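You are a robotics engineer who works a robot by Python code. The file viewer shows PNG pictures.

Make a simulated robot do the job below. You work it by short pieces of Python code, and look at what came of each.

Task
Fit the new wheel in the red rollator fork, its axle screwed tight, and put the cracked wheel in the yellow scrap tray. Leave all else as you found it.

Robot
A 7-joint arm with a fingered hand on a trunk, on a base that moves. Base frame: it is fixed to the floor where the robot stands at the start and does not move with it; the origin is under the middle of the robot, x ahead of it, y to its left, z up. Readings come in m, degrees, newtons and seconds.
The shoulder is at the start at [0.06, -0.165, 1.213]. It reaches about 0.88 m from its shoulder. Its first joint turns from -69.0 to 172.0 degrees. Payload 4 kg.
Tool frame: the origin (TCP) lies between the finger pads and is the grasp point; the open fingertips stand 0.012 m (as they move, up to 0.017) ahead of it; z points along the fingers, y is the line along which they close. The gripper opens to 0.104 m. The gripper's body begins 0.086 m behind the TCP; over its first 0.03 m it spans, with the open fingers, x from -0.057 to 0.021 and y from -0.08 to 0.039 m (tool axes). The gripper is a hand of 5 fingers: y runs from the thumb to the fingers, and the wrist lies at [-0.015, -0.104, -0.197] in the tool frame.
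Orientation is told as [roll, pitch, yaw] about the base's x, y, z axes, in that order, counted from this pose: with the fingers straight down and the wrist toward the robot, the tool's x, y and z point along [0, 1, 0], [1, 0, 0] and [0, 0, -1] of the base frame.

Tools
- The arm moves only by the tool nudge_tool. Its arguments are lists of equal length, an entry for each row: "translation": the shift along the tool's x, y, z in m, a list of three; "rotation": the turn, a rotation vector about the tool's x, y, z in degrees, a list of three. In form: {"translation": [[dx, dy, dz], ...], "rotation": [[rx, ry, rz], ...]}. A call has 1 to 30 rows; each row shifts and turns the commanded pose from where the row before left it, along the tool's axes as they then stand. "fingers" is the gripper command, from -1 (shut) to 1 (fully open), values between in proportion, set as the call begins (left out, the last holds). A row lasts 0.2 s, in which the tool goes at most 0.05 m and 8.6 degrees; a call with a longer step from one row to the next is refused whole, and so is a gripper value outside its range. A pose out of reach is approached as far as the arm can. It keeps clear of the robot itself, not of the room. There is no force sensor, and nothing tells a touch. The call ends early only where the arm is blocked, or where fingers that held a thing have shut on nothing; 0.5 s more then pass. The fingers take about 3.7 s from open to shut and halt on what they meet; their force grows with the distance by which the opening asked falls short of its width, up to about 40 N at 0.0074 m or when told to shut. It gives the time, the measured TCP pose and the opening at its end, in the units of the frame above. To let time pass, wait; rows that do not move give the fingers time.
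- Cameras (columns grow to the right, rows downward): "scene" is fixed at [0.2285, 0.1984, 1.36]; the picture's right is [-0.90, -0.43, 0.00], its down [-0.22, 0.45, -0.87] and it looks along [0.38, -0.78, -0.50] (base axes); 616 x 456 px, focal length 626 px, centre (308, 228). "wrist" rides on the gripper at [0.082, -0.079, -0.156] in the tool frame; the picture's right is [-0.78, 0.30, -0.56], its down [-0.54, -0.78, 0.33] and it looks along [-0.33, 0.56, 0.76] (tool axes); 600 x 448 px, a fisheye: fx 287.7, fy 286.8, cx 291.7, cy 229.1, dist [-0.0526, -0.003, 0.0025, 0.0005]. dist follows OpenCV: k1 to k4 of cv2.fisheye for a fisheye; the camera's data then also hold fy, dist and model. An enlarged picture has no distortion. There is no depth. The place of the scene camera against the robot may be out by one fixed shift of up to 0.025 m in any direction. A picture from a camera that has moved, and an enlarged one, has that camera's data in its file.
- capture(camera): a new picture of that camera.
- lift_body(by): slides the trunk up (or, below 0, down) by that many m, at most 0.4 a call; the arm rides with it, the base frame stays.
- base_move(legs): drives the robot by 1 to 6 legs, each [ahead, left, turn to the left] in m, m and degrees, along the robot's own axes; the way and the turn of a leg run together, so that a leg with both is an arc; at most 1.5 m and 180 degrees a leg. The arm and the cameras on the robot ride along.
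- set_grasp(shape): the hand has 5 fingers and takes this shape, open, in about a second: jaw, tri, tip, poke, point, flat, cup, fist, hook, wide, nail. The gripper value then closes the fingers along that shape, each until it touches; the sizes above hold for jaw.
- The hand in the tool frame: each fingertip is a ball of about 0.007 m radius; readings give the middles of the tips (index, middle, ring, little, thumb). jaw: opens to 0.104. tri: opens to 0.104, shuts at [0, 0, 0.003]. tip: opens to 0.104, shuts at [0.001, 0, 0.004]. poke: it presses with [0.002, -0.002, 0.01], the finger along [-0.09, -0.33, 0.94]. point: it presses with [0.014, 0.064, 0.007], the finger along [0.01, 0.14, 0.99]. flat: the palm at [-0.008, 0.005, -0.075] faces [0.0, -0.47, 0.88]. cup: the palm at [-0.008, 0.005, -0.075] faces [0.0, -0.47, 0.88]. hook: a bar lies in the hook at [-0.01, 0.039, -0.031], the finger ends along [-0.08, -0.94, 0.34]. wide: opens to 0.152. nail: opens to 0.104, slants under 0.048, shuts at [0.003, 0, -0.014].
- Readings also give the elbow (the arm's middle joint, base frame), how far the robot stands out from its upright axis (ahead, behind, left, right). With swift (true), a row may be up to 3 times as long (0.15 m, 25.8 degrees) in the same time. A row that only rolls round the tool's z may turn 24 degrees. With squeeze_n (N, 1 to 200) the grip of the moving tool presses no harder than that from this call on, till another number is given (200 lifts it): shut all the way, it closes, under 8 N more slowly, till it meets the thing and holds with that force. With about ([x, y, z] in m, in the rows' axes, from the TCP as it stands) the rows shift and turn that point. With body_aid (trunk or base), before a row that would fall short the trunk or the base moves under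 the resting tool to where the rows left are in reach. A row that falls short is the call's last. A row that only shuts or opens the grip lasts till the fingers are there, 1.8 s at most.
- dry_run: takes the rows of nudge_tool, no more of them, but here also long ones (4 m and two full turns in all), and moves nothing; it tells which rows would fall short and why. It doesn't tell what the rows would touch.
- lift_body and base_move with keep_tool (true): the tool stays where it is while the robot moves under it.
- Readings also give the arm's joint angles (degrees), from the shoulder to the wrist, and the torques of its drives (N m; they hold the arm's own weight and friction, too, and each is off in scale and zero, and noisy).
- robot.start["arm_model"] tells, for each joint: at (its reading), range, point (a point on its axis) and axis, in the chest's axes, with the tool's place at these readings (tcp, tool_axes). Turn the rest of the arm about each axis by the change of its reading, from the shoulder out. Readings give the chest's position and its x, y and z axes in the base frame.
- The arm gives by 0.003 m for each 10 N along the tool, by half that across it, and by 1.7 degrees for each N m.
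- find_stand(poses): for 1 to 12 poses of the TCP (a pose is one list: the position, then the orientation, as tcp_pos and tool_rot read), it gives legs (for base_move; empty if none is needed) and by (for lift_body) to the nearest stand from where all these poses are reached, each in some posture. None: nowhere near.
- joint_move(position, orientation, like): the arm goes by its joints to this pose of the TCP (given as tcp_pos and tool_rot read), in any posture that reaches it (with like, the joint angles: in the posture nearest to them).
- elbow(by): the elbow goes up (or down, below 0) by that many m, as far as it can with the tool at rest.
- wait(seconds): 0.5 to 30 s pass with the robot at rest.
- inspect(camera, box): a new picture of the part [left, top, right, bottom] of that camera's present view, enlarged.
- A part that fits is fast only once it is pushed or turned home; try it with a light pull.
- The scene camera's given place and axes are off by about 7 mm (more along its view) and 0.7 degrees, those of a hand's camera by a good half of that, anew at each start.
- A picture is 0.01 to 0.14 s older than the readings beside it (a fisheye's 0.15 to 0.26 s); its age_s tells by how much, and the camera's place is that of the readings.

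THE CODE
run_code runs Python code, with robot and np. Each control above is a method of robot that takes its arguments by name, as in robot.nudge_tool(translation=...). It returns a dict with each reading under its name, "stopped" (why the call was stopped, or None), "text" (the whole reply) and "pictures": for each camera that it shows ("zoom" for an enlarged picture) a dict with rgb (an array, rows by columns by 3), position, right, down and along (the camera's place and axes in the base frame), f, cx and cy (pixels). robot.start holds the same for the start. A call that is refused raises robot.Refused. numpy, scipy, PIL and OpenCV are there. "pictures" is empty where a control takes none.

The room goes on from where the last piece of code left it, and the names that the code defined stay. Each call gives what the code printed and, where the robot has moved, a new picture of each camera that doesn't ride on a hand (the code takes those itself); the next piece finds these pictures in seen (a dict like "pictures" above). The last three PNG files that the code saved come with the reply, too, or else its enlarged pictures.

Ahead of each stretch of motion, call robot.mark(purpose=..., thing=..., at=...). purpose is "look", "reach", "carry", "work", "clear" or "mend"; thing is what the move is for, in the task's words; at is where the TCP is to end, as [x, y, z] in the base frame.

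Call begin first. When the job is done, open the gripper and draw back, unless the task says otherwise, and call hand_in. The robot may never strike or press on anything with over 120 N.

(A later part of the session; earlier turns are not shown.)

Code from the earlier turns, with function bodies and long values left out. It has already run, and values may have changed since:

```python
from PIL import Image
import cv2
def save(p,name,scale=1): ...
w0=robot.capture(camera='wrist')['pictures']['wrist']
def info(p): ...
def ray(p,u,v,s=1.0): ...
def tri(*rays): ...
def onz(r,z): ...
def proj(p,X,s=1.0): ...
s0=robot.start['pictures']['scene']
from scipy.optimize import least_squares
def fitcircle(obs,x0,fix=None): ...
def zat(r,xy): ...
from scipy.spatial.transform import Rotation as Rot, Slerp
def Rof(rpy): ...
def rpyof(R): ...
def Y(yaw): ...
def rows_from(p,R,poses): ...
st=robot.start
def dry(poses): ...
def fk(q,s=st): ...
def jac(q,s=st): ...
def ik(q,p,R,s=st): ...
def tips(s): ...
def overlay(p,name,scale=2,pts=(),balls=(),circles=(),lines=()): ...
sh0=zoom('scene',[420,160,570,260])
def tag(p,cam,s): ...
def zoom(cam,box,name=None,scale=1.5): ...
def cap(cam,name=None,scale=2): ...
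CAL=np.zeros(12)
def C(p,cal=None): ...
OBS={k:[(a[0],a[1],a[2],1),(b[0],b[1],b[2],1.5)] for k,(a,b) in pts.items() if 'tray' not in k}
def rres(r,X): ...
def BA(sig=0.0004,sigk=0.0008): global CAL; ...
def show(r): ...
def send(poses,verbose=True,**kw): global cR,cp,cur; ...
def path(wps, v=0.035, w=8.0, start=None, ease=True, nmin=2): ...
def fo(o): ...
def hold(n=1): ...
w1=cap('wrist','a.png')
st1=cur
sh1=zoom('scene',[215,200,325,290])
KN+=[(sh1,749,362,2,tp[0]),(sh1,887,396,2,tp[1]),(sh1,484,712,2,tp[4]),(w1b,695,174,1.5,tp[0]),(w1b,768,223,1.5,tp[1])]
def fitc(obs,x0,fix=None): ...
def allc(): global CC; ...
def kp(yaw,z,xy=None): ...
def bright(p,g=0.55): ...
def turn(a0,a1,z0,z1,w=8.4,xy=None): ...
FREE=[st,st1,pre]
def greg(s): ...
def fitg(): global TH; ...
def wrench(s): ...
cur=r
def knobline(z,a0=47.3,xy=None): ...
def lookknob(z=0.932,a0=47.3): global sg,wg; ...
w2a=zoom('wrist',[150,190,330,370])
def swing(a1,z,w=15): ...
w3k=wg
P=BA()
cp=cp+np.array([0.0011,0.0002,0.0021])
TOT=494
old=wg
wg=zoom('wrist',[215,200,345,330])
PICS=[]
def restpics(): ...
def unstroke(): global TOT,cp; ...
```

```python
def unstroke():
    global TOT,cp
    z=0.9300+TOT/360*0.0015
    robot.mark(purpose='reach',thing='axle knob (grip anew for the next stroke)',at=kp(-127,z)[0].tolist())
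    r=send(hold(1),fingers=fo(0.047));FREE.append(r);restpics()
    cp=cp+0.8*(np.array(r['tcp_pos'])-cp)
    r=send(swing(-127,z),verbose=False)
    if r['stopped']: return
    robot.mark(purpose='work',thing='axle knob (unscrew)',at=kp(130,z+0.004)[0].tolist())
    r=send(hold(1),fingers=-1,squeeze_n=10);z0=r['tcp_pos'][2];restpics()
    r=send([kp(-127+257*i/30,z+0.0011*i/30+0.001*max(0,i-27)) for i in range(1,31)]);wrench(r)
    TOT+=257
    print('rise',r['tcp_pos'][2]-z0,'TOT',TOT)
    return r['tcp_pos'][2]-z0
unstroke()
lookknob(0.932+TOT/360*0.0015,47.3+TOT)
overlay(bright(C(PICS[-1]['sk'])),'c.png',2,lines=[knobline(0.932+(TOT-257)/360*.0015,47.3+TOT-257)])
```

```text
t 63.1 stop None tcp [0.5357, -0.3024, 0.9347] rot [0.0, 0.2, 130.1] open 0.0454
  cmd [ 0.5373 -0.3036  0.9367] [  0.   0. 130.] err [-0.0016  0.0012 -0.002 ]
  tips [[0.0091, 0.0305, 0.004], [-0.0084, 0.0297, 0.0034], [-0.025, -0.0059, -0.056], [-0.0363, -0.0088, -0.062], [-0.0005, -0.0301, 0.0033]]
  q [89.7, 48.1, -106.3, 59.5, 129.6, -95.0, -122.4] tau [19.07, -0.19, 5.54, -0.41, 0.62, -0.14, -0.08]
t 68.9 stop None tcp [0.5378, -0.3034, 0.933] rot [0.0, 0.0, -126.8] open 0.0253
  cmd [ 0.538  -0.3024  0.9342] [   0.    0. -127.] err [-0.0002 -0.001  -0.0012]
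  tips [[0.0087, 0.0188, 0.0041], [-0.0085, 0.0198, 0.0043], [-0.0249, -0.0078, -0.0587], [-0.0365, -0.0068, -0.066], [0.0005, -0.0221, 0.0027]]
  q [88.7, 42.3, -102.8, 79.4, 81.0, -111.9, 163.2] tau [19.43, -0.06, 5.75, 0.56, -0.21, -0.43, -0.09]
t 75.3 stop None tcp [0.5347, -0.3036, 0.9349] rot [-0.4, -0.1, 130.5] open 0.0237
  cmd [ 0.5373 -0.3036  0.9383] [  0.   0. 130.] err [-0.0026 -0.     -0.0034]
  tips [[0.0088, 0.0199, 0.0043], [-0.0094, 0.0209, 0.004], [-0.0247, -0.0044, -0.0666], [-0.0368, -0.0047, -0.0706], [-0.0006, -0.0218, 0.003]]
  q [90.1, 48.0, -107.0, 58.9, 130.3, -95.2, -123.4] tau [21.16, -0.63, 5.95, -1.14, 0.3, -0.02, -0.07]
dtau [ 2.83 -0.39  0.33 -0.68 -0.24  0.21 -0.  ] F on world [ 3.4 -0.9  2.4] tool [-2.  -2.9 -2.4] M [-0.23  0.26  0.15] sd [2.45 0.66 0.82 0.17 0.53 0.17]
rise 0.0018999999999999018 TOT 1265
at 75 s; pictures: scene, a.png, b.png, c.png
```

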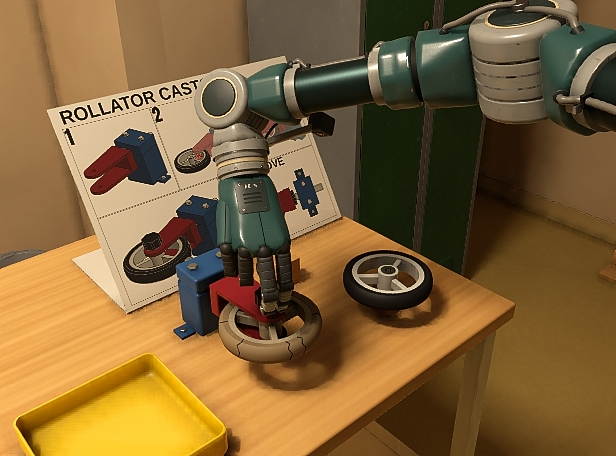

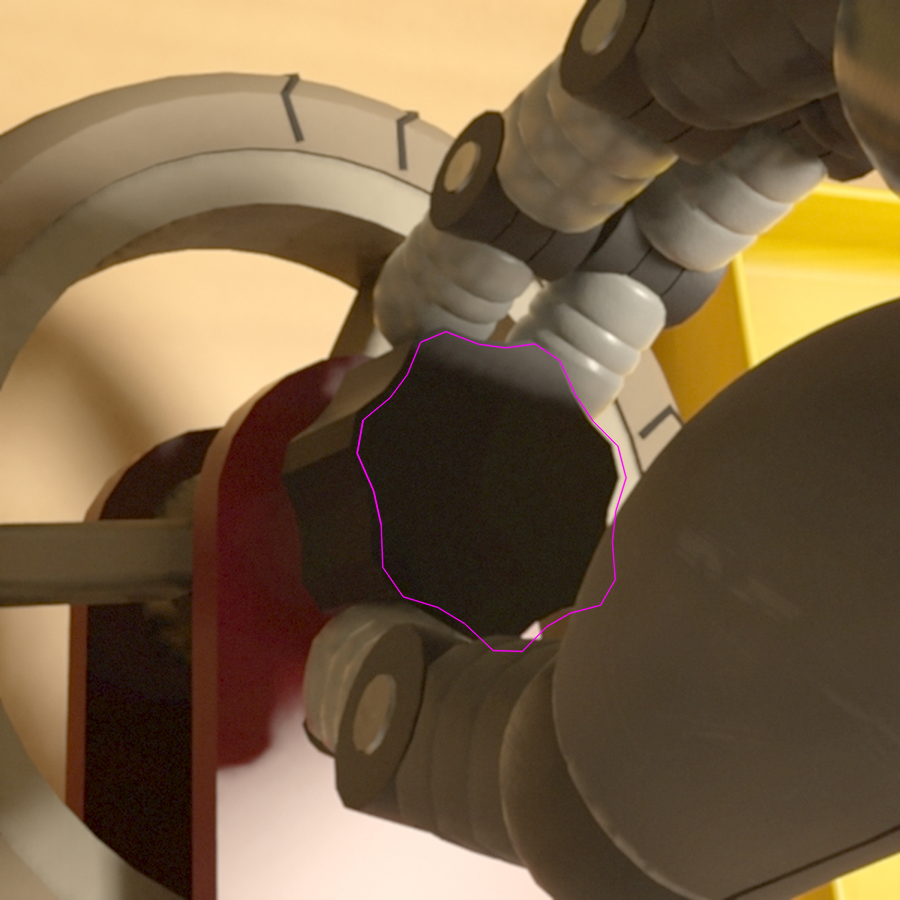

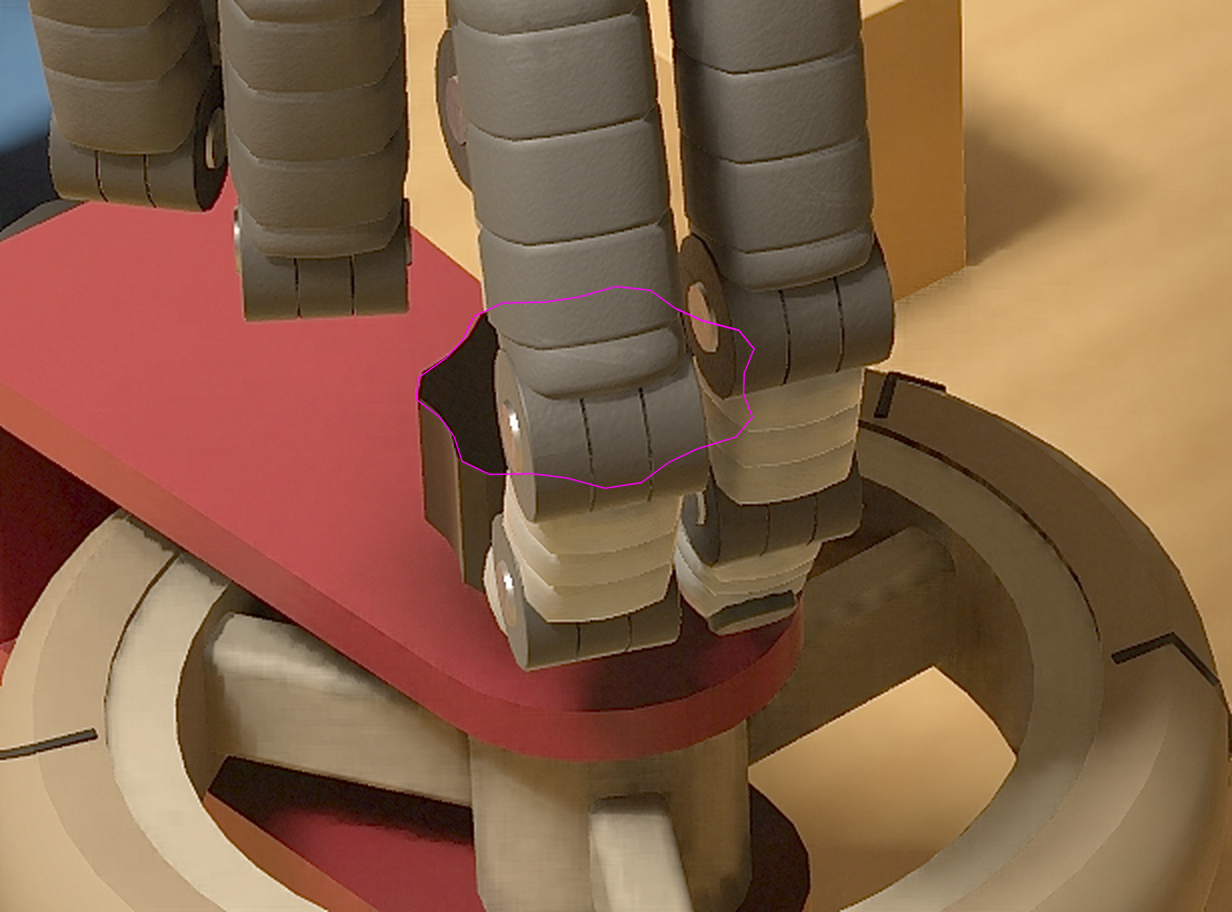

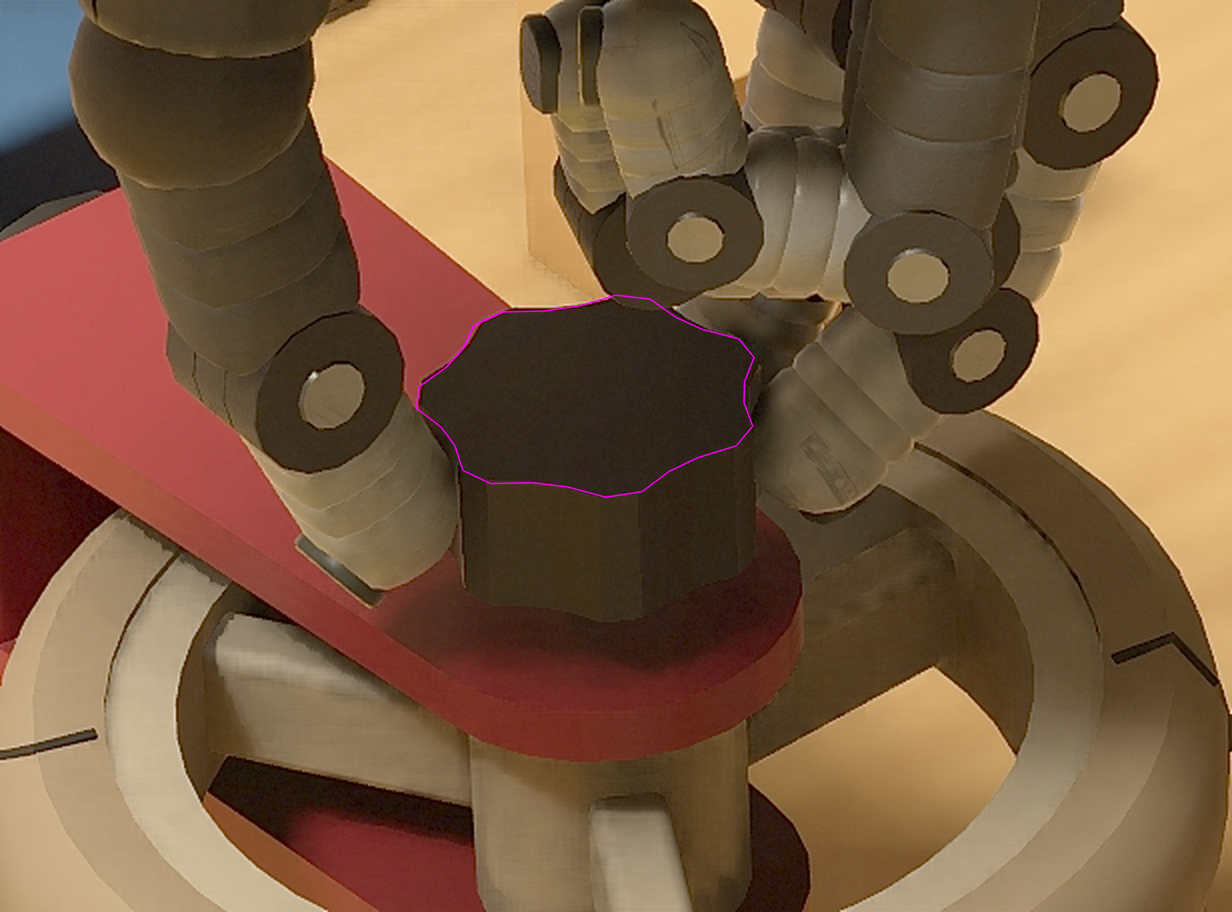

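```python
unstroke()
lookknob(0.932+TOT/360*0.0015,47.3+TOT)
overlay(bright(C(PICS[-1]['sk'])),'c.png',2,lines=[knobline(0.932+(TOT-257)/360*.0015,47.3+TOT-257)])
```

```text
t 77.0 stop None tcp [0.5372, -0.3044, 0.9362] rot [0.0, 0.1, 130.3] open 0.0481
  cmd [ 0.5373 -0.3036  0.9383] [  0.   0. 130.] err [-0.0001 -0.0008 -0.0021]
  tips [[0.0089, 0.0307, 0.0041], [-0.0091, 0.0315, 0.0044], [-0.0249, -0.008, -0.056], [-0.0373, -0.0086, -0.0633], [0.0002, -0.0324, 0.003]]
  q [90.2, 47.8, -107.0, 58.9, 130.2, -95.4, -122.9] tau [18.6, -0.19, 5.51, -0.49, 0.62, -0.15, -0.07]
t 83.3 stop None tcp [0.5372, -0.304, 0.9358] rot [-0.1, 0.0, -126.7] open 0.0272
  cmd [ 0.538  -0.3024  0.9353] [   0.    0. -127.] err [-0.0008 -0.0016  0.0005]
  tips [[0.0096, 0.0184, 0.0039], [-0.0097, 0.0199, 0.0043], [-0.0247, -0.0063, -0.0607], [-0.0352, -0.0068, -0.067], [-0.0008, -0.0219, 0.0035]]
  q [87.6, 42.7, -100.4, 79.9, 79.8, -113.4, 162.8] tau [18.93, 0.36, 5.65, 0.4, -0.16, -0.5, -0.09]
t 89.8 stop None tcp [0.5367, -0.3047, 0.937] rot [0.0, -0.2, 130.6] open 0.0282
  cmd [ 0.5373 -0.3036  0.9394] [  0.   0. 130.] err [-0.0006 -0.0011 -0.0024]
  tips [[0.0096, 0.0184, 0.0039], [-0.0102, 0.0201, 0.0032], [-0.0246, -0.0035, -0.0657], [-0.0367, -0.0053, -0.071], [-0.0008, -0.0219, 0.0035]]
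  q [89.4, 47.8, -105.0, 58.5, 129.2, -96.5, -122.7] tau [19.9, 0.03, 5.35, -1.08, 0.33, 0.22, -0.15]
dtau [ 1.51  0.14 -0.29 -0.73 -0.21  0.45 -0.08] F on world [ 2.5 -1.4 -0.3] tool [-1.  -2.7  0.3] M [ 0.11  0.06 -0.01] sd [2.46 0.66 0.81 0.17 0.53 0.17]
rise 0.0012000000000000899 TOT 1522
at 90 s; pictures: scene, a.png, b.png, c.png
```

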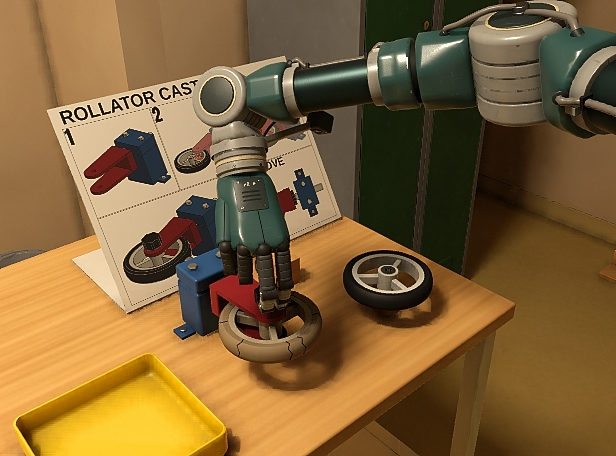

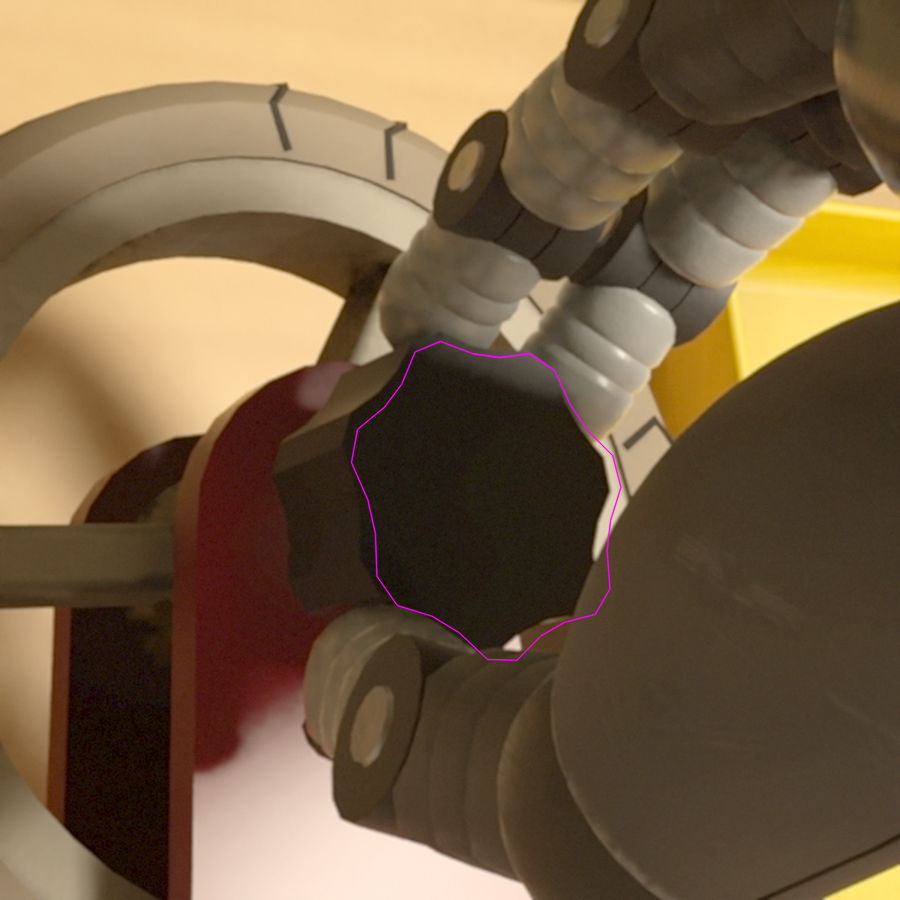

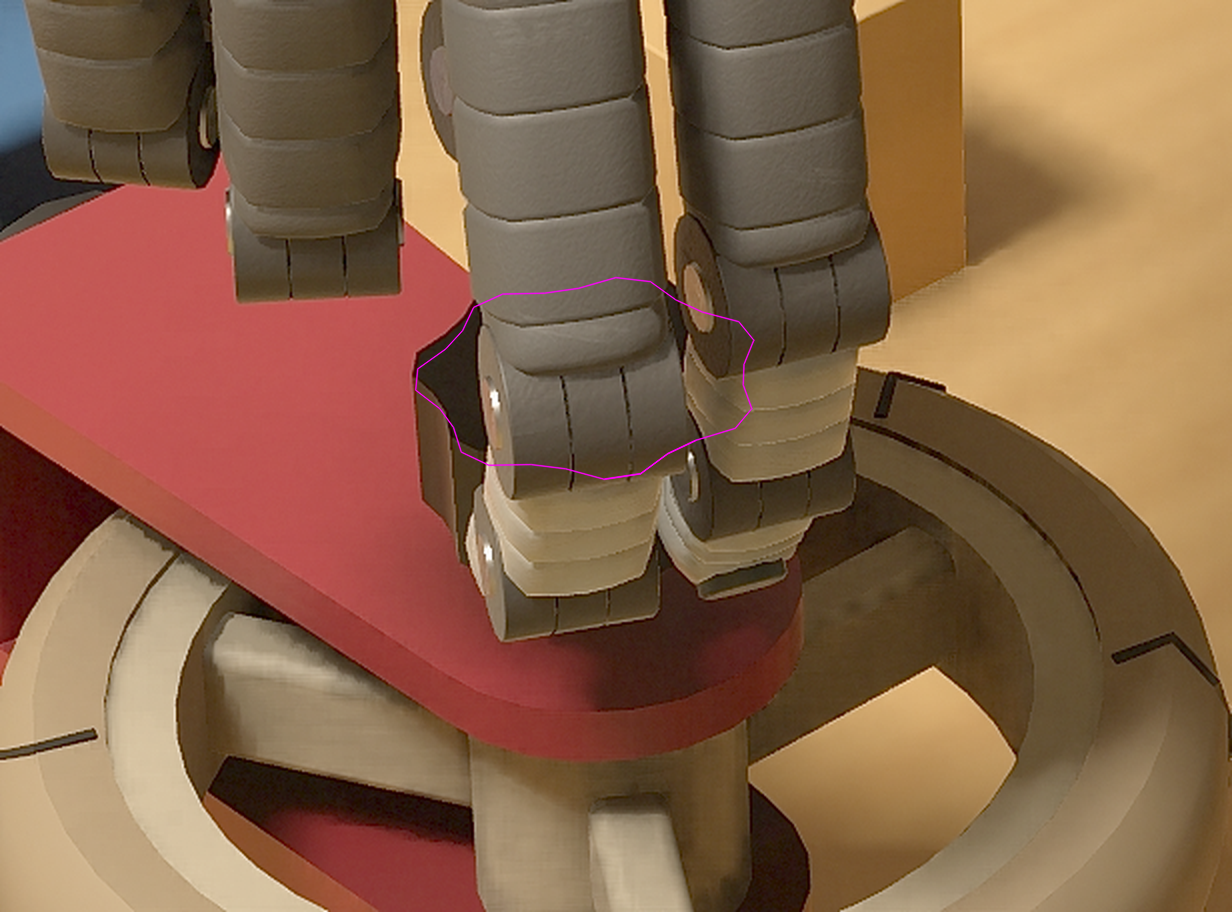

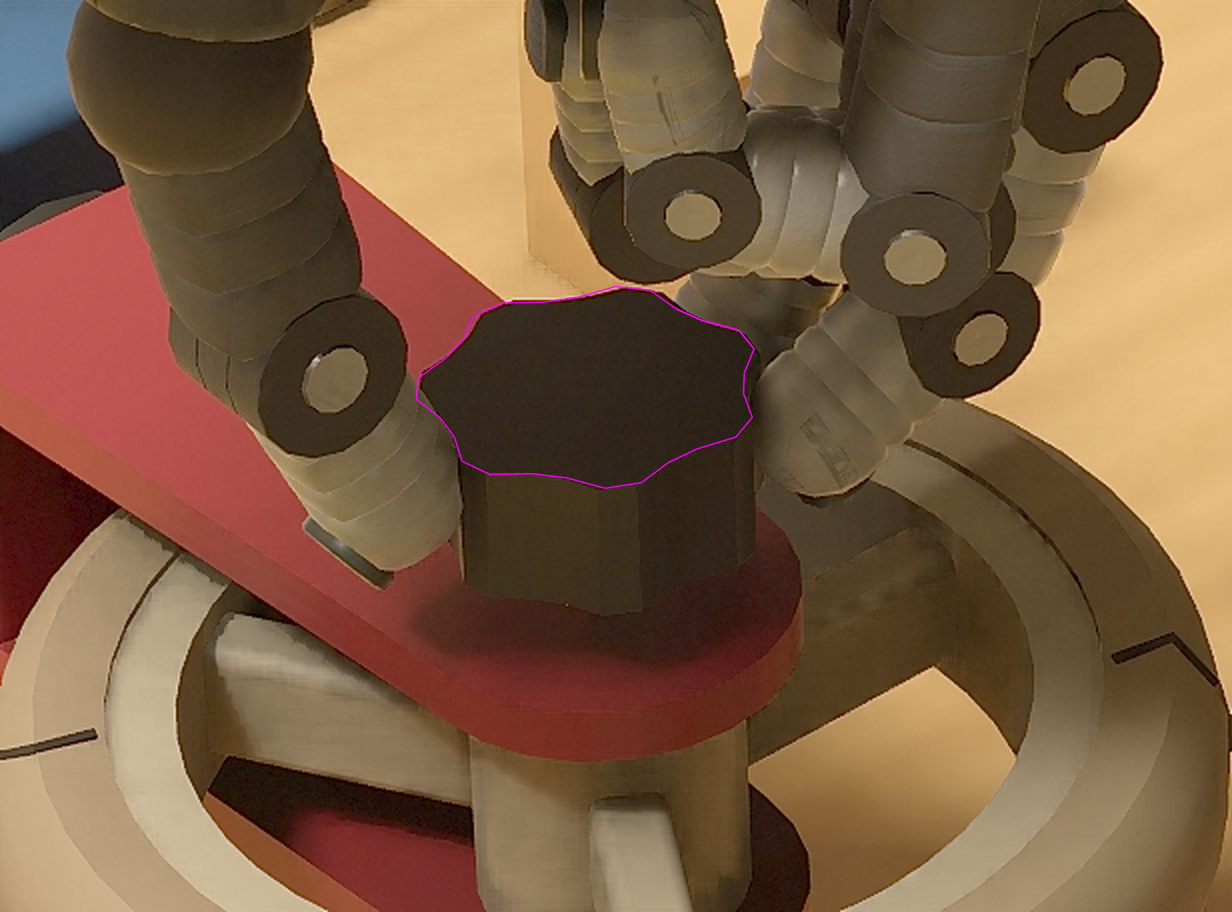

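```python
def montage(items,name,half=40,sc=3,cols=5):
    tiles=[];meta=[]
    for i,(p,X,lab) in enumerate(items):
        u,v=proj(C(p),X)[0]
        M=np.array([[sc,0,(half-u)*sc],[0,sc,(half-v)*sc]],float)
        t=cv2.warpAffine(bright(p,.7)['rgb'],M,(2*half*sc,2*half*sc),flags=cv2.INTER_CUBIC)
        cv2.drawMarker(t,(half*sc,half*sc),(0,255,255),cv2.MARKER_CROSS,14,1)
        cv2.putText(t,f'{i} {lab}',(3,14),0,0.45,(0,0,255),1);tiles.append(t);meta.append((p,u,v,lab))
    while len(tiles)%cols: tiles.append(np.zeros_like(tiles[0]))
    Image.fromarray(np.vstack([np.hstack(tiles[i:i+cols]) for i in range(0,len(tiles),cols)])).save(name)
    return meta
items=[]
for j,d in enumerate(PICS):
    print(j,list(d.keys()),d['s']['tool_rot'])
    if j%2==0: items+=[(d['a'],P[k],k) for k in('crackD','crackE','crackF')]
    else: items+=[(d['a'],P[k],k) for k in('crackF','crackA')]
    items+=[(d[k],P[k],k) for k in ('boltR','blockhole','newhub') if k in d and not(k=='newhub' and j%2==0)]
meta=montage(items,'a.png',cols=6,half=35)
save(PICS[0]['full'],'b.png',2);save(PICS[1]['full'],'c.png',2)
```

```text
0 ['s', 'full', 'a', 'k', 'sk'] [0.0, 0.2, 130.2]
1 ['s', 'full', 'a', 'k', 'sk', 'boltR', 'blockhole', 'newhub'] [0.0, 0.2, -126.8]
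2 ['s', 'full', 'a', 'k', 'sk'] [0.0, 0.2, 130.1]
3 ['s', 'full', 'a', 'k', 'sk', 'boltR', 'blockhole', 'newhub'] [0.0, 0.0, -126.8]
4 ['s', 'full', 'a', 'k', 'sk'] [0.0, 0.1, 130.3]
5 ['s', 'full', 'a', 'k', 'sk', 'boltR', 'blockhole', 'newhub'] [-0.1, 0.0, -126.7]
at 90 s; pictures: a.png, b.png, c.png
```

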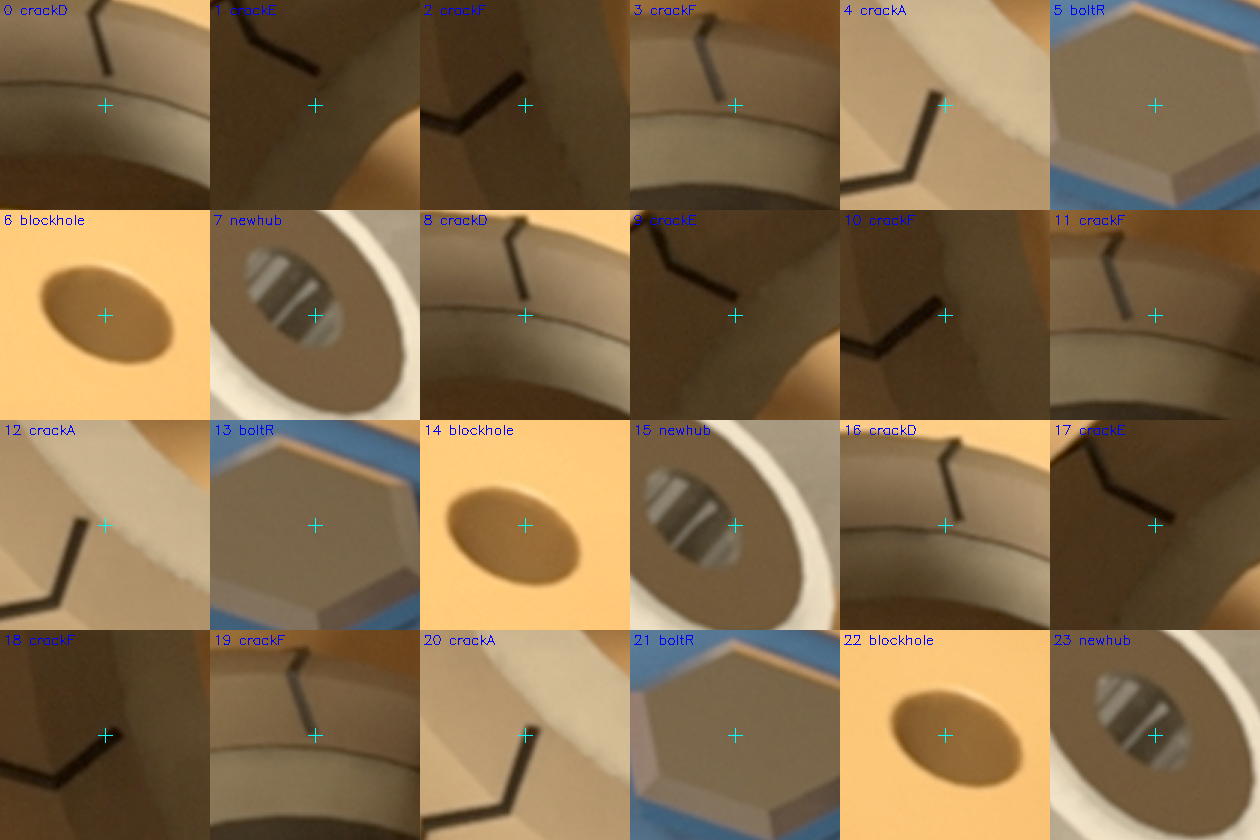

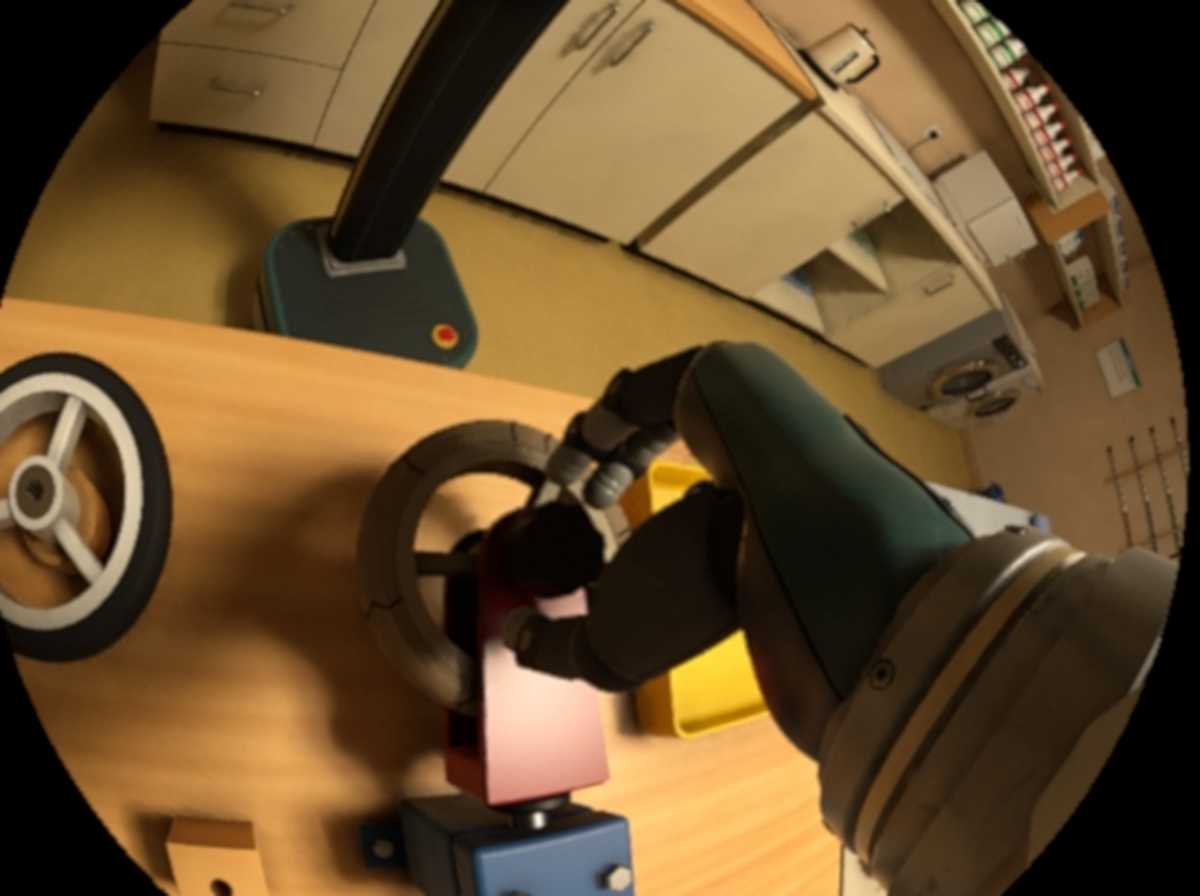

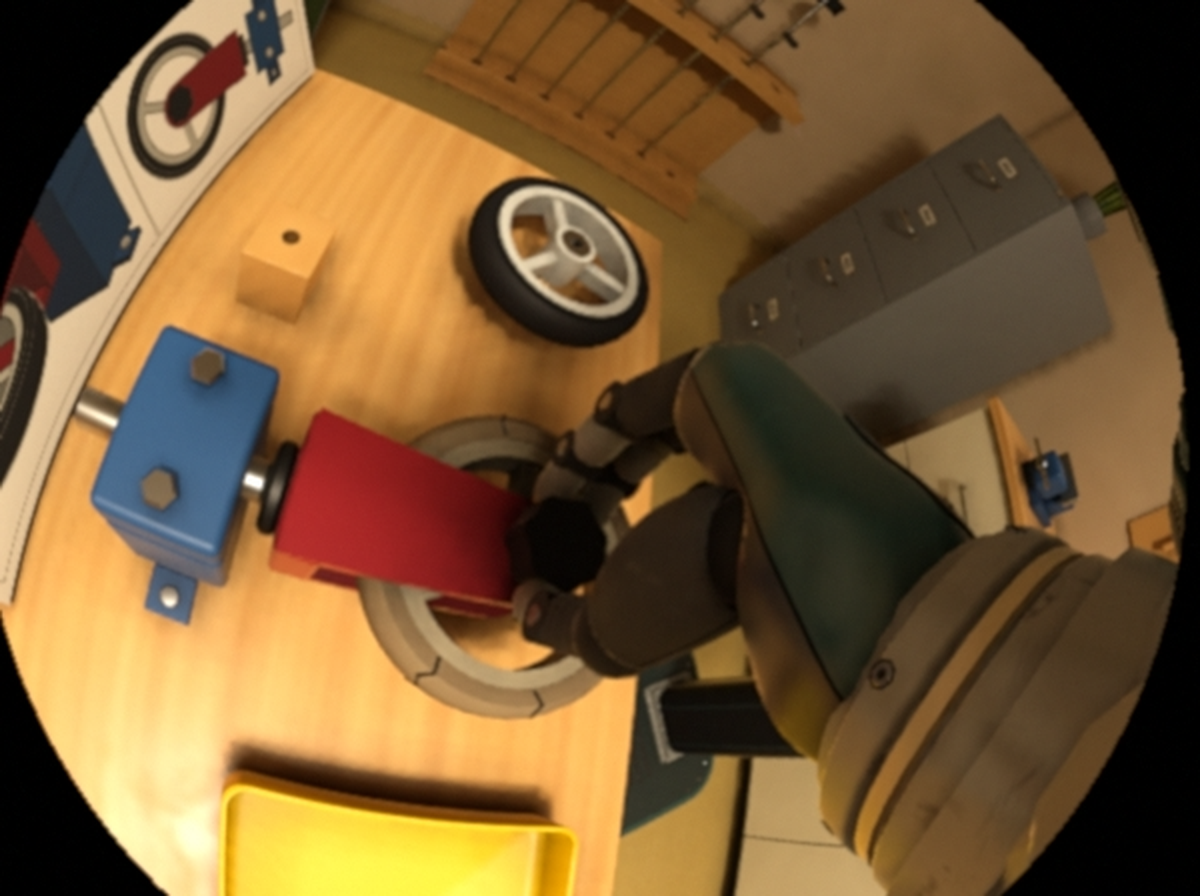

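```python
picks=[(108,75),(319,73),(523,76),(721,101),(937,92),(1155,96),(107,314),(294,298),(525,300),(737,298),(941,300),(1129,319),(82,519),(298,531),(514,536),(693,518),(960,520),(1173,519),(121,733),(311,732),(533,727),(753,731),(956,738),(1144,722)]
for i,((p,u,v,lab),(a,b)) in enumerate(zip(meta,picks)):
    OBS[lab].append((p,u+(a-(i%6)*210-105)/3,v+(b-(i//6)*210-105)/3,1))
OBS['newhub'].append((PICS[0]['full'],35,490,2));OBS['boltL'].append((PICS[0]['full'],619,878,2));OBS['blockhole'].append((PICS[0]['full'],221,889,2))
OBS['boltL'].append((PICS[1]['full'],159,487,2))
OBS['crackB'].append((PICS[1]['full'],534,692,2))
OBS.pop('knob')
def pid(p): return tuple(np.round(p['position'],4))
POSE={}
def C(p,cal=None,pose=None):
    cal=CAL if cal is None else cal;pose=POSE if pose is None else pose
    c=cal[:6] if p['cam']=='scene' else cal[6:12]
    M=np.c_[p['right'],p['down'],p['along']]
    M2=M@Rot.from_rotvec(c[3:]).as_matrix();pos=p['position']+M@c[:3]
    if p['cam']=='wrist' and pid(p) in pose:
        e=pose[pid(p)];E=Rot.from_rotvec(e[3:]).as_matrix();t=p['position']-p['Rt']@np.array([.082,-.079,-.156])
        pos=t+e[:3]+E@(pos-t);M2=E@M2
    q=dict(p);q['position']=pos;q['right'],q['down'],q['along']=M2.T
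    return q
STALE={pid(w1):3,pid(w2a):3,pid(w3k):4}
KN2=[(sh0,133,565,2,tips(st)[0],pid(w0)),(sh0,1018,722,2,tips(st)[4],pid(w0)),(sh1,749,362,2,tips(st1)[0],pid(w1)),(sh1,887,396,2,tips(st1)[1],pid(w1)),(sh1,484,712,2,tips(st1)[4],pid(w1))]
def BA():
    global CAL,POSE
    ids=sorted({pid(o[0]) for l in OBS.values() for o in l if o[0]['cam']=='wrist'})
    flat=[(k,p,np.c_[p['right'],p['down'],p['along']].T@ray(p,u,v,s)[1],0.0005 if p.get('model') else 0.00025) for k,l in OBS.items() for p,u,v,s in l]
    def f(x,ret=False):
        cal=x[:12];pose={k:x[12+6*i:18+6*i] for i,k in enumerate(ids)}
        res=list(cal/np.array([.012,.012,.015,.008,.008,.008,.004,.004,.005,.005,.005,.005]))
        for k,e in pose.items():
            m=STALE.get(k,1);res+=list(e/np.array([.0007*m**.5]*3+[.002*m**.5]*2+[.002*m*m]))
        cams={};rs={}
        for k,p,d,sg_ in flat:
            if pid(p) not in cams:
                q=C(p,cal,pose);cams[pid(p)]=(q['position'],np.c_[q['right'],q['down'],q['along']])
            o,M=cams[pid(p)];dd=M@d;rs.setdefault(k,[]).append((o,dd/np.linalg.norm(dd),sg_))
        X={};E={}
        for k,l in rs.items():
            X[k],E[k]=tri(*[(o,d) for o,d,_ in l])
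            for o,d,sg_ in l: res+=list(np.cross(X[k]-o,d)/sg_)
        for grp in (['crack'+c for c in 'ABCDEF'],['boltL','boltR'],['forkL','forkR'],['blockhole','blk_nearL','blk_nearR','blk_farL']):
            z=np.array([X[k][2] for k in grp]);res+=list((z-z.mean())/0.0003)
        for p,u,v,s,Xk in KN: res+=list(rres(ray(C(p,cal,{}),u,v,s),Xk)/0.002)
        return (X,E,pose) if ret else np.array(res)
    x0=np.r_[CAL,np.concatenate([POSE.get(k,np.zeros(6)) for k in ids])]
    s=least_squares(f,x0,x_scale=0.003,loss='soft_l1',f_scale=2.0,max_nfev=15);CAL=s.x[:12]
    X,E,POSE=f(s.x,True);print('cal',CAL,s.cost)
    for k in X: print(k,X[k],max(E[k]))
    for k,e in POSE.items(): print(np.array(k),(e[:3]*1000).round(1),np.degrees(e[3:]).round(2))
    return X
P=BA();allc()
```

```text
cal [-0.0129 -0.0009 -0.019  -0.0015 -0.0018  0.0053  0.0055  0.0035 -0.0037 -0.0057  0.0049 -0.0032] 64.29553797858662
boltL [ 0.6687 -0.3344  0.9176] 0.0004
boltR [ 0.6516 -0.375   0.9174] 0.0002
forkL [ 0.6305 -0.3142  0.9115] 0.0005
forkR [ 0.6096 -0.3614  0.9117] 0.0003
blockhole [ 0.6151 -0.4766  0.8639] 0.0004
blk_nearL [ 0.6047 -0.4511  0.8635] 0.0004
blk_nearR [ 0.5892 -0.4869  0.8635] 0.0002
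blk_farL [ 0.6409 -0.4663  0.8636] 0.0005
blk_nearLbot [ 0.6043 -0.4512  0.8223] 0.0015
newhub [ 0.4494 -0.4826  0.884 ] 0.0004
crackA [ 0.5784 -0.2723  0.9013] 0.0003
crackB [ 0.5445 -0.2517  0.9013] 0.0004
crackC [ 0.4983 -0.269   0.9012] 0.0003
crackE [ 0.492  -0.3264  0.9013] 0.0002
crackF [ 0.5318 -0.3532  0.9013] 0.0004
crackD [ 0.4902 -0.282   0.9012] 0.0002
[ 0.2365 -0.3336  1.1742] [0.2 0.1 0.6] [-0.02 -0.03 -0.02]
[ 0.523  -0.416   1.0914] [ 1.1 -0.1 -0.7] [ 0.   -0.03  0.03]
[ 0.5233 -0.4151  1.091 ] [0.1 0.1 0.3] [ 0.01  0.01 -0.01]
[ 0.5263 -0.4151  1.0925] [-1.3 -0.8 -0.1] [-0.    0.02 -0.01]
[ 0.5461 -0.4166  1.0867] [-1.4  0.3  0.2] [ 0.01  0.01 -0.72]
[ 0.6093 -0.2218  1.1563] [ 0.4 -0.5 -1.2] [-0.01 -0.01 -0.14]
[ 0.6389 -0.2509  1.0841] [ 0.2 -0.1 -0.1] [ 0.   -0.    0.01]
[ 0.6492 -0.2886  1.0926] [ 0.5  0.1 -0.5] [ 0.01  0.01 -0.02]
[ 0.6498 -0.2888  1.0875] [-0.4  0.5  0. ] [ 0.06 -0.01  0.05]
[ 0.6504 -0.2885  1.0876] [ 1.4 -0.6 -0.5] [ 0.   -0.02  2.37]
[ 0.6514 -0.2896  1.0887] [-1.2  0.3  1.1] [-0.01 -0.01 -0.03]
newrim [ 0.4494 -0.4824  0.8795  0.0497] 0.0003
newrimin [ 0.4493 -0.4824  0.8791  0.0427] 0.0002
newbear [ 0.4491 -0.4822  0.8844  0.0104] 0.0002
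newbore [ 0.4492 -0.4824  0.8842  0.0044] 0.0001
oldrim [ 0.5371 -0.3024  0.9005  0.0498] 0.0004
oldrimin [ 0.5371 -0.3022  0.8999  0.0427] 0.0003
knob [ 0.5367 -0.3028  0.9314  0.0174] 0.0011
at 90 s; pictures: none, as the robot has not moved
```

```python
AXY=np.array([0.5371,-0.3023]);BH=np.array([0.6151,-0.4766]);ZT=0.823
print('board bottom',onz(ray(C(s0),128,313),ZT),onz(ray(C(s0),342,217),ZT))
print('hole dia',np.linalg.norm(onz(ray(C(sh1),693,578,2),0.8637)-onz(ray(C(sh1),762,578,2),0.8637)))
cp=cp+np.array([-0.0004,-0.0008,-0.001])
robot.mark(purpose='work',thing='axle (draw it out of the fork)',at=kp(130,0.995)[0].tolist())
r=send([kp(130,z) for z in (0.941,0.945,0.949)]);wrench(r)
if r['tcp_pos'][2]>0.9455 and r['opening']>0.02:
    r=send(path([kp(130,0.995)],v=0.008));wrench(r)
p=zoom('scene',[200,220,350,345]);save(bright(p,.7),'a.png',2)
p=zoom('wrist',[180,200,345,340]);save(bright(p,.7),'b.png',1.5)
```

```text
board bottom [ 0.7735 -0.3094  0.823 ] [ 0.6084 -0.6972  0.823 ]
hole dia 0.01021023977180384
t 90.8 stop None tcp [0.5373, -0.3012, 0.9487] rot [0.1, 0.0, 130.4] open 0.0282
  cmd [ 0.5372 -0.3032  0.949 ] [  0.   0. 130.] err [ 0.0001  0.002  -0.0003]
  tips [[0.0096, 0.0184, 0.0039], [-0.0102, 0.0185, 0.0033], [-0.0246, -0.0035, -0.0657], [-0.0367, -0.0053, -0.071], [-0.0008, -0.0219, 0.0035]]
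  q [90.4, 47.9, -104.5, 59.0, 129.1, -97.4, -121.4] tau [19.05, -1.21, 5.84, -0.78, 0.76, -0.03, -0.12]
dtau [ 0.64 -0.92  0.13 -0.44  0.22  0.19 -0.05] F on world [ 5.7 -0.4 -0.6] tool [-4.1 -4.   0.6] M [0.32 1.04 0.25] sd [2.45 0.65 0.77 0.16 0.52 0.17]
t 92.5 stop None tcp [0.5373, -0.3017, 0.9959] rot [0.1, 0.0, 130.4] open 0.0282
  cmd [ 0.5372 -0.3032  0.995 ] [  0.   0. 130.] err [0.0001 0.0015 0.0009]
  tips [[0.0096, 0.0184, 0.0039], [-0.0102, 0.0185, 0.0033], [-0.0246, -0.0035, -0.0657], [-0.0367, -0.0053, -0.071], [-0.0008, -0.0219, 0.0035]]
  q [95.1, 48.8, -104.2, 60.8, 130.1, -101.0, -118.3] tau [19.13, -1.51, 5.84, -0.57, 0.7, -0.22, -0.05]
dtau [ 0.86 -0.36 -0.05 -0.17  0.14 -0.04  0.02] F on world [ 1.9 -0.1  0.6] tool [-1.3 -1.3 -0.6] M [0.1  0.41 0.08] sd [2.41 0.65 0.68 0.15 0.5  0.17]
at 93 s; pictures: scene, a.png, b.png
```

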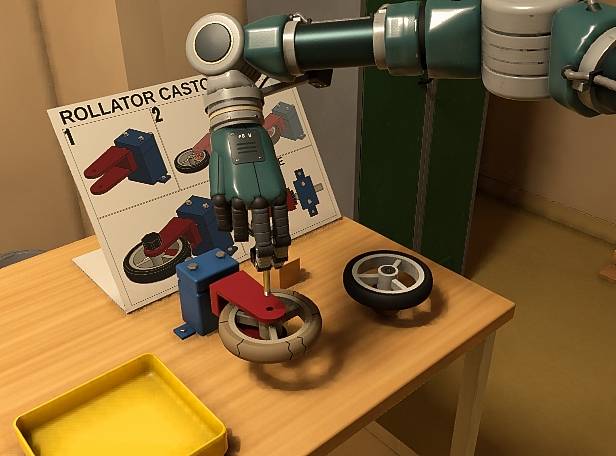

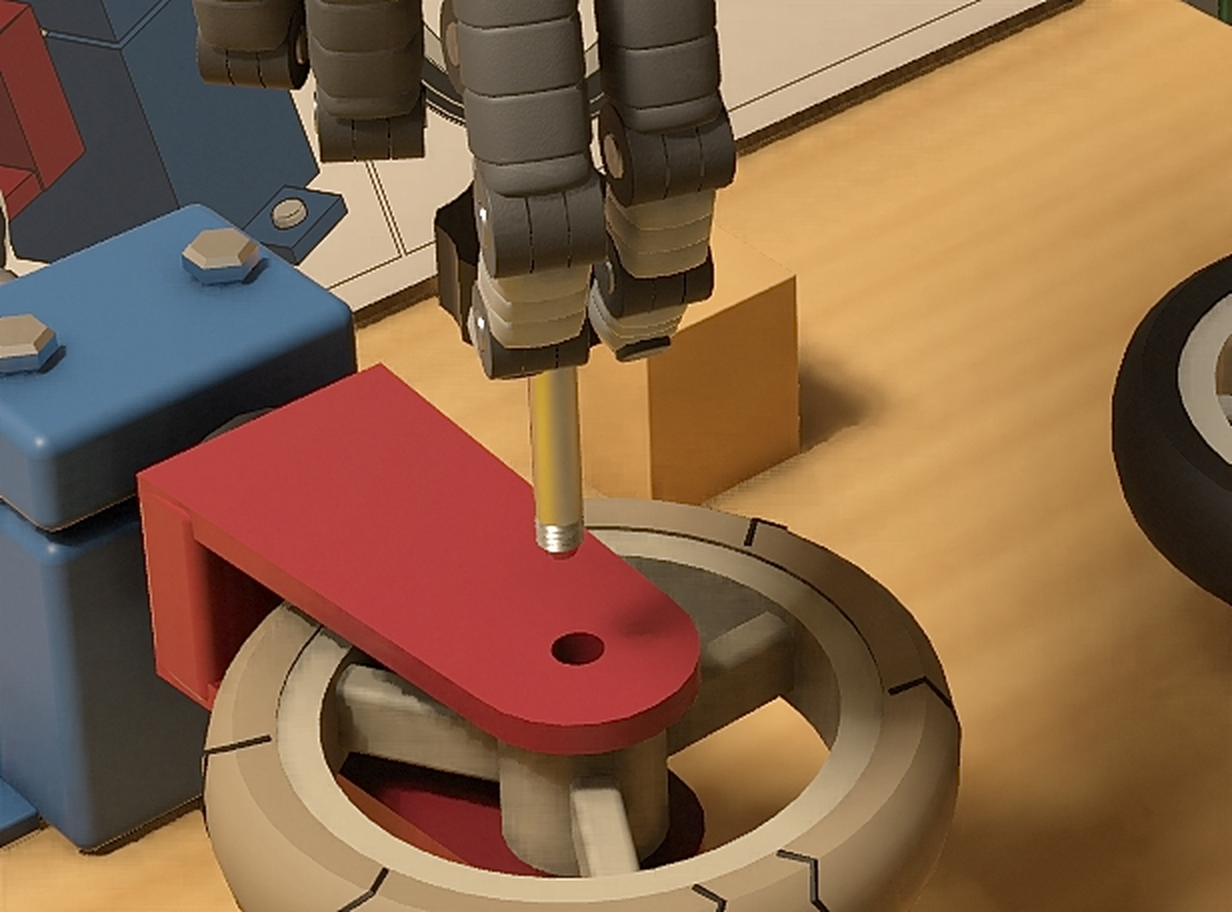

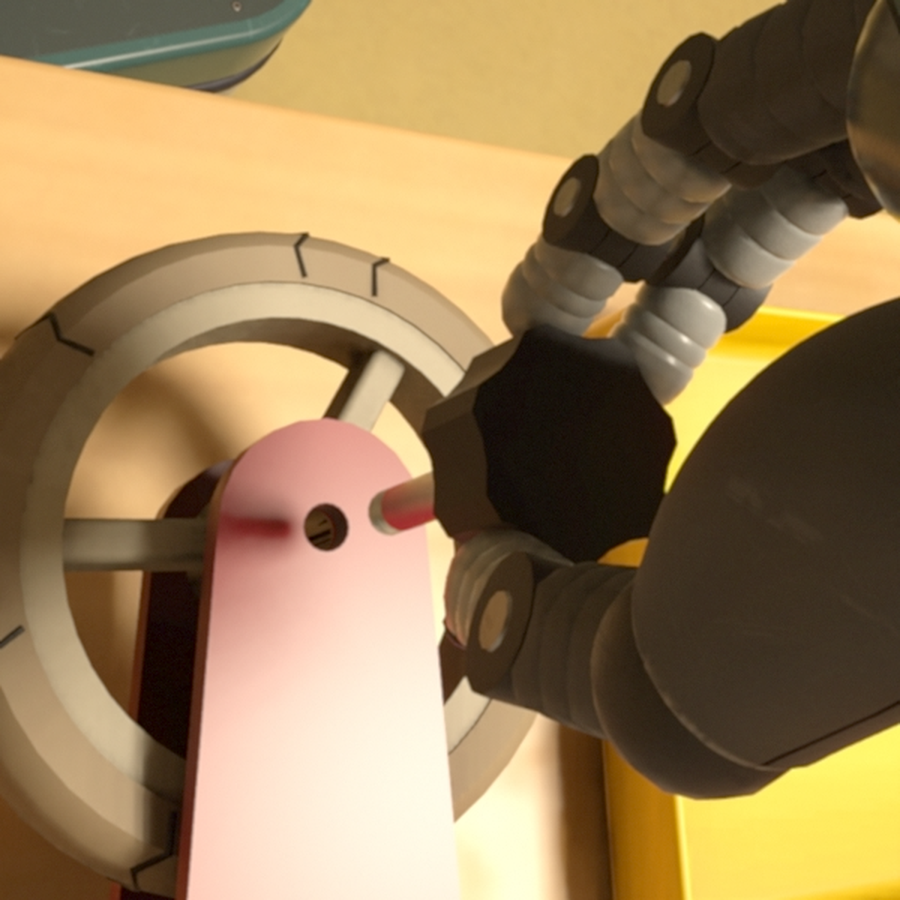

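```python
wA=p;sA=zoom('scene',[200,220,350,345]);sHole=zoom('scene',[220,270,322,346]);stA=cur
def tool(X,s=None):
    s=s or cur;return Rof(s['tool_rot']).T@(X-np.array(s['tcp_pos']))
X,e=tri(ray(C(sA),560,546,2),ray(C(wA),386,514,1.5));print('tip',X,e,tool(X))
X2,e=tri(ray(C(sA),577,648,2),ray(C(wA),326,527,1.5));print('hole',X2,e,onz(ray(C(sA),577,648,2),0.9116),np.linalg.norm(onz(ray(C(sA),551,648,2),0.9116)-onz(ray(C(sA),604,648,2),0.9116)))
TIP=tool(X)
R=Y(25);tgt=np.r_[BH,0.8637+0.012]-R@TIP
print(tgt)
robot.mark(purpose='carry',thing='axle (into the wooden holder)',at=(tgt-[0,0,0.045]).tolist())
mid=np.r_[cp[:2]*0.35+tgt[:2]*0.65,0.995]
r=send(path([(mid,Y(55)),(tgt+[0,0,0.02],Y(27)),(tgt,R)],v=0.03)+hold(2))
sB=zoom('scene',[235,205,337,281]);overlay(bright(C(sB),.8),'a.png',2,pts=[np.r_[BH,0.8637],np.array(r['tcp_pos'])+Rof(r['tool_rot'])@TIP],lines=[[np.r_[BH,0.8637],np.r_[BH,0.94]]])
wB=zoom('wrist',[215,235,315,335]);overlay(bright(C(wB),.8),'b.png',1.5,pts=[np.r_[BH,0.8637],np.array(r['tcp_pos'])+Rof(r['tool_rot'])@TIP],lines=[[np.r_[BH,0.8637],np.r_[BH,0.94]]])
```

```text
tip [ 0.5385 -0.3008  0.9334] [0.0, 0.0] [-0.0017 -0.0001  0.0625]
hole [ 0.5369 -0.3021  0.9125] [0.0002, 0.0002] [ 0.5376 -0.3031  0.9116] 0.008709594478539558
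[ 0.6145 -0.4751  0.9382]
Traceback (most recent call last):
  File "code34", line 11, in <module>
    r=send(path([(mid,Y(55)),(tgt+[0,0,0.02],Y(27)),(tgt,R)],v=0.03)+hold(2))
  File "code11", line 12, in send
    r=robot.nudge_tool(translation=T,rotation=W,**kw)
Refused: row 16 steps farther than a row can; nothing moved
at 93 s; pictures: scene, 136_zoom.png, 137_zoom.png
```

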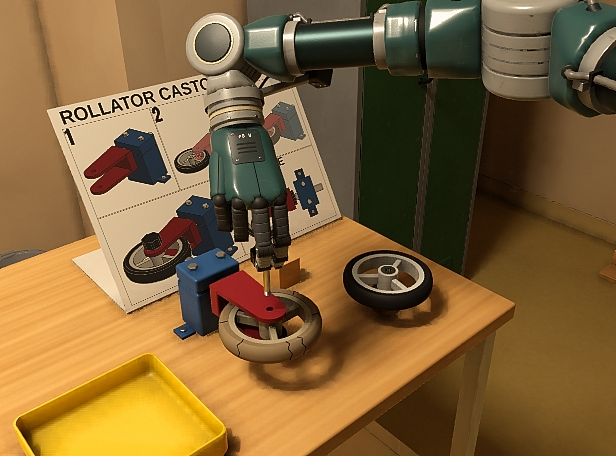

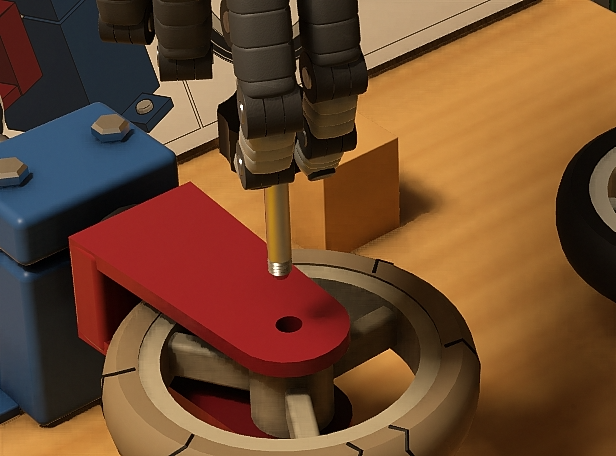

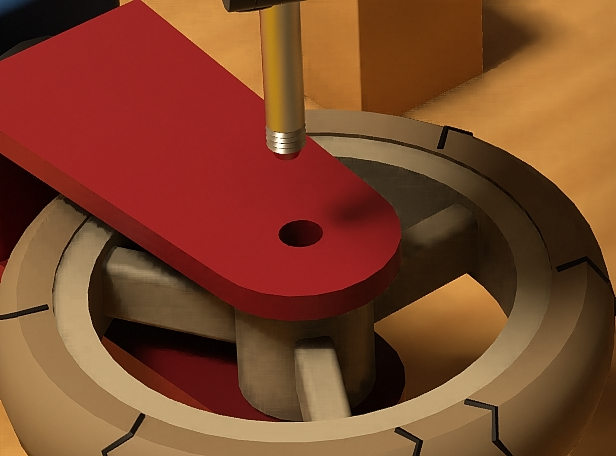

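```python
def rest(ps,n=2): return ps+[ps[-1]]*n
R=Y(66);tgt=np.r_[BH,0.8637+0.012]-R@TIP
robot.mark(purpose='carry',thing='axle (into the wooden holder)',at=(tgt-[0,0,0.045]).tolist())
mid=np.r_[cp[:2]*0.4+tgt[:2]*0.6,0.995]
r=send(rest(path([(mid,Y(90)),(tgt+[0,0,0.02],Y(68)),(tgt,R)],v=0.025)))
def tcp(s=None): return np.array((s or cur)['tcp_pos'])
def world(x,s=None): s=s or cur;return tcp(s)+Rof(s['tool_rot'])@x
sB=zoom('scene',[235,205,337,281]);overlay(bright(C(sB),.8),'a.png',2,pts=[np.r_[BH,0.8637],world(TIP)],lines=[[np.r_[BH,0.8637],np.r_[BH,0.94]]])
wB=zoom('wrist',[195,235,305,325]);overlay(bright(C(wB),.8),'b.png',1.5,pts=[np.r_[BH,0.8637],world(TIP)],lines=[[np.r_[BH,0.8637],np.r_[BH,0.94]]])
```

```text
t 94.9 stop None tcp [0.6074, -0.4511, 0.9701] rot [-0.1, 0.1, 76.6] open 0.0282
  cmd [ 0.6136 -0.4758  0.9382] [ 0.  0. 66.] err [-0.0062  0.0247  0.0319]
  tips [[0.0096, 0.0184, 0.0039], [-0.0102, 0.0185, 0.0033], [-0.0246, -0.0035, -0.0657], [-0.0367, -0.0053, -0.071], [-0.0008, -0.0219, 0.0035]]
  q [86.5, 41.1, -101.0, 11.1, 137.7, -95.6, -106.6] tau [20.86, 0.0, 1.37, -0.79, 0.67, 0.08, -0.06]
at 95 s; pictures: scene, a.png, b.png
```

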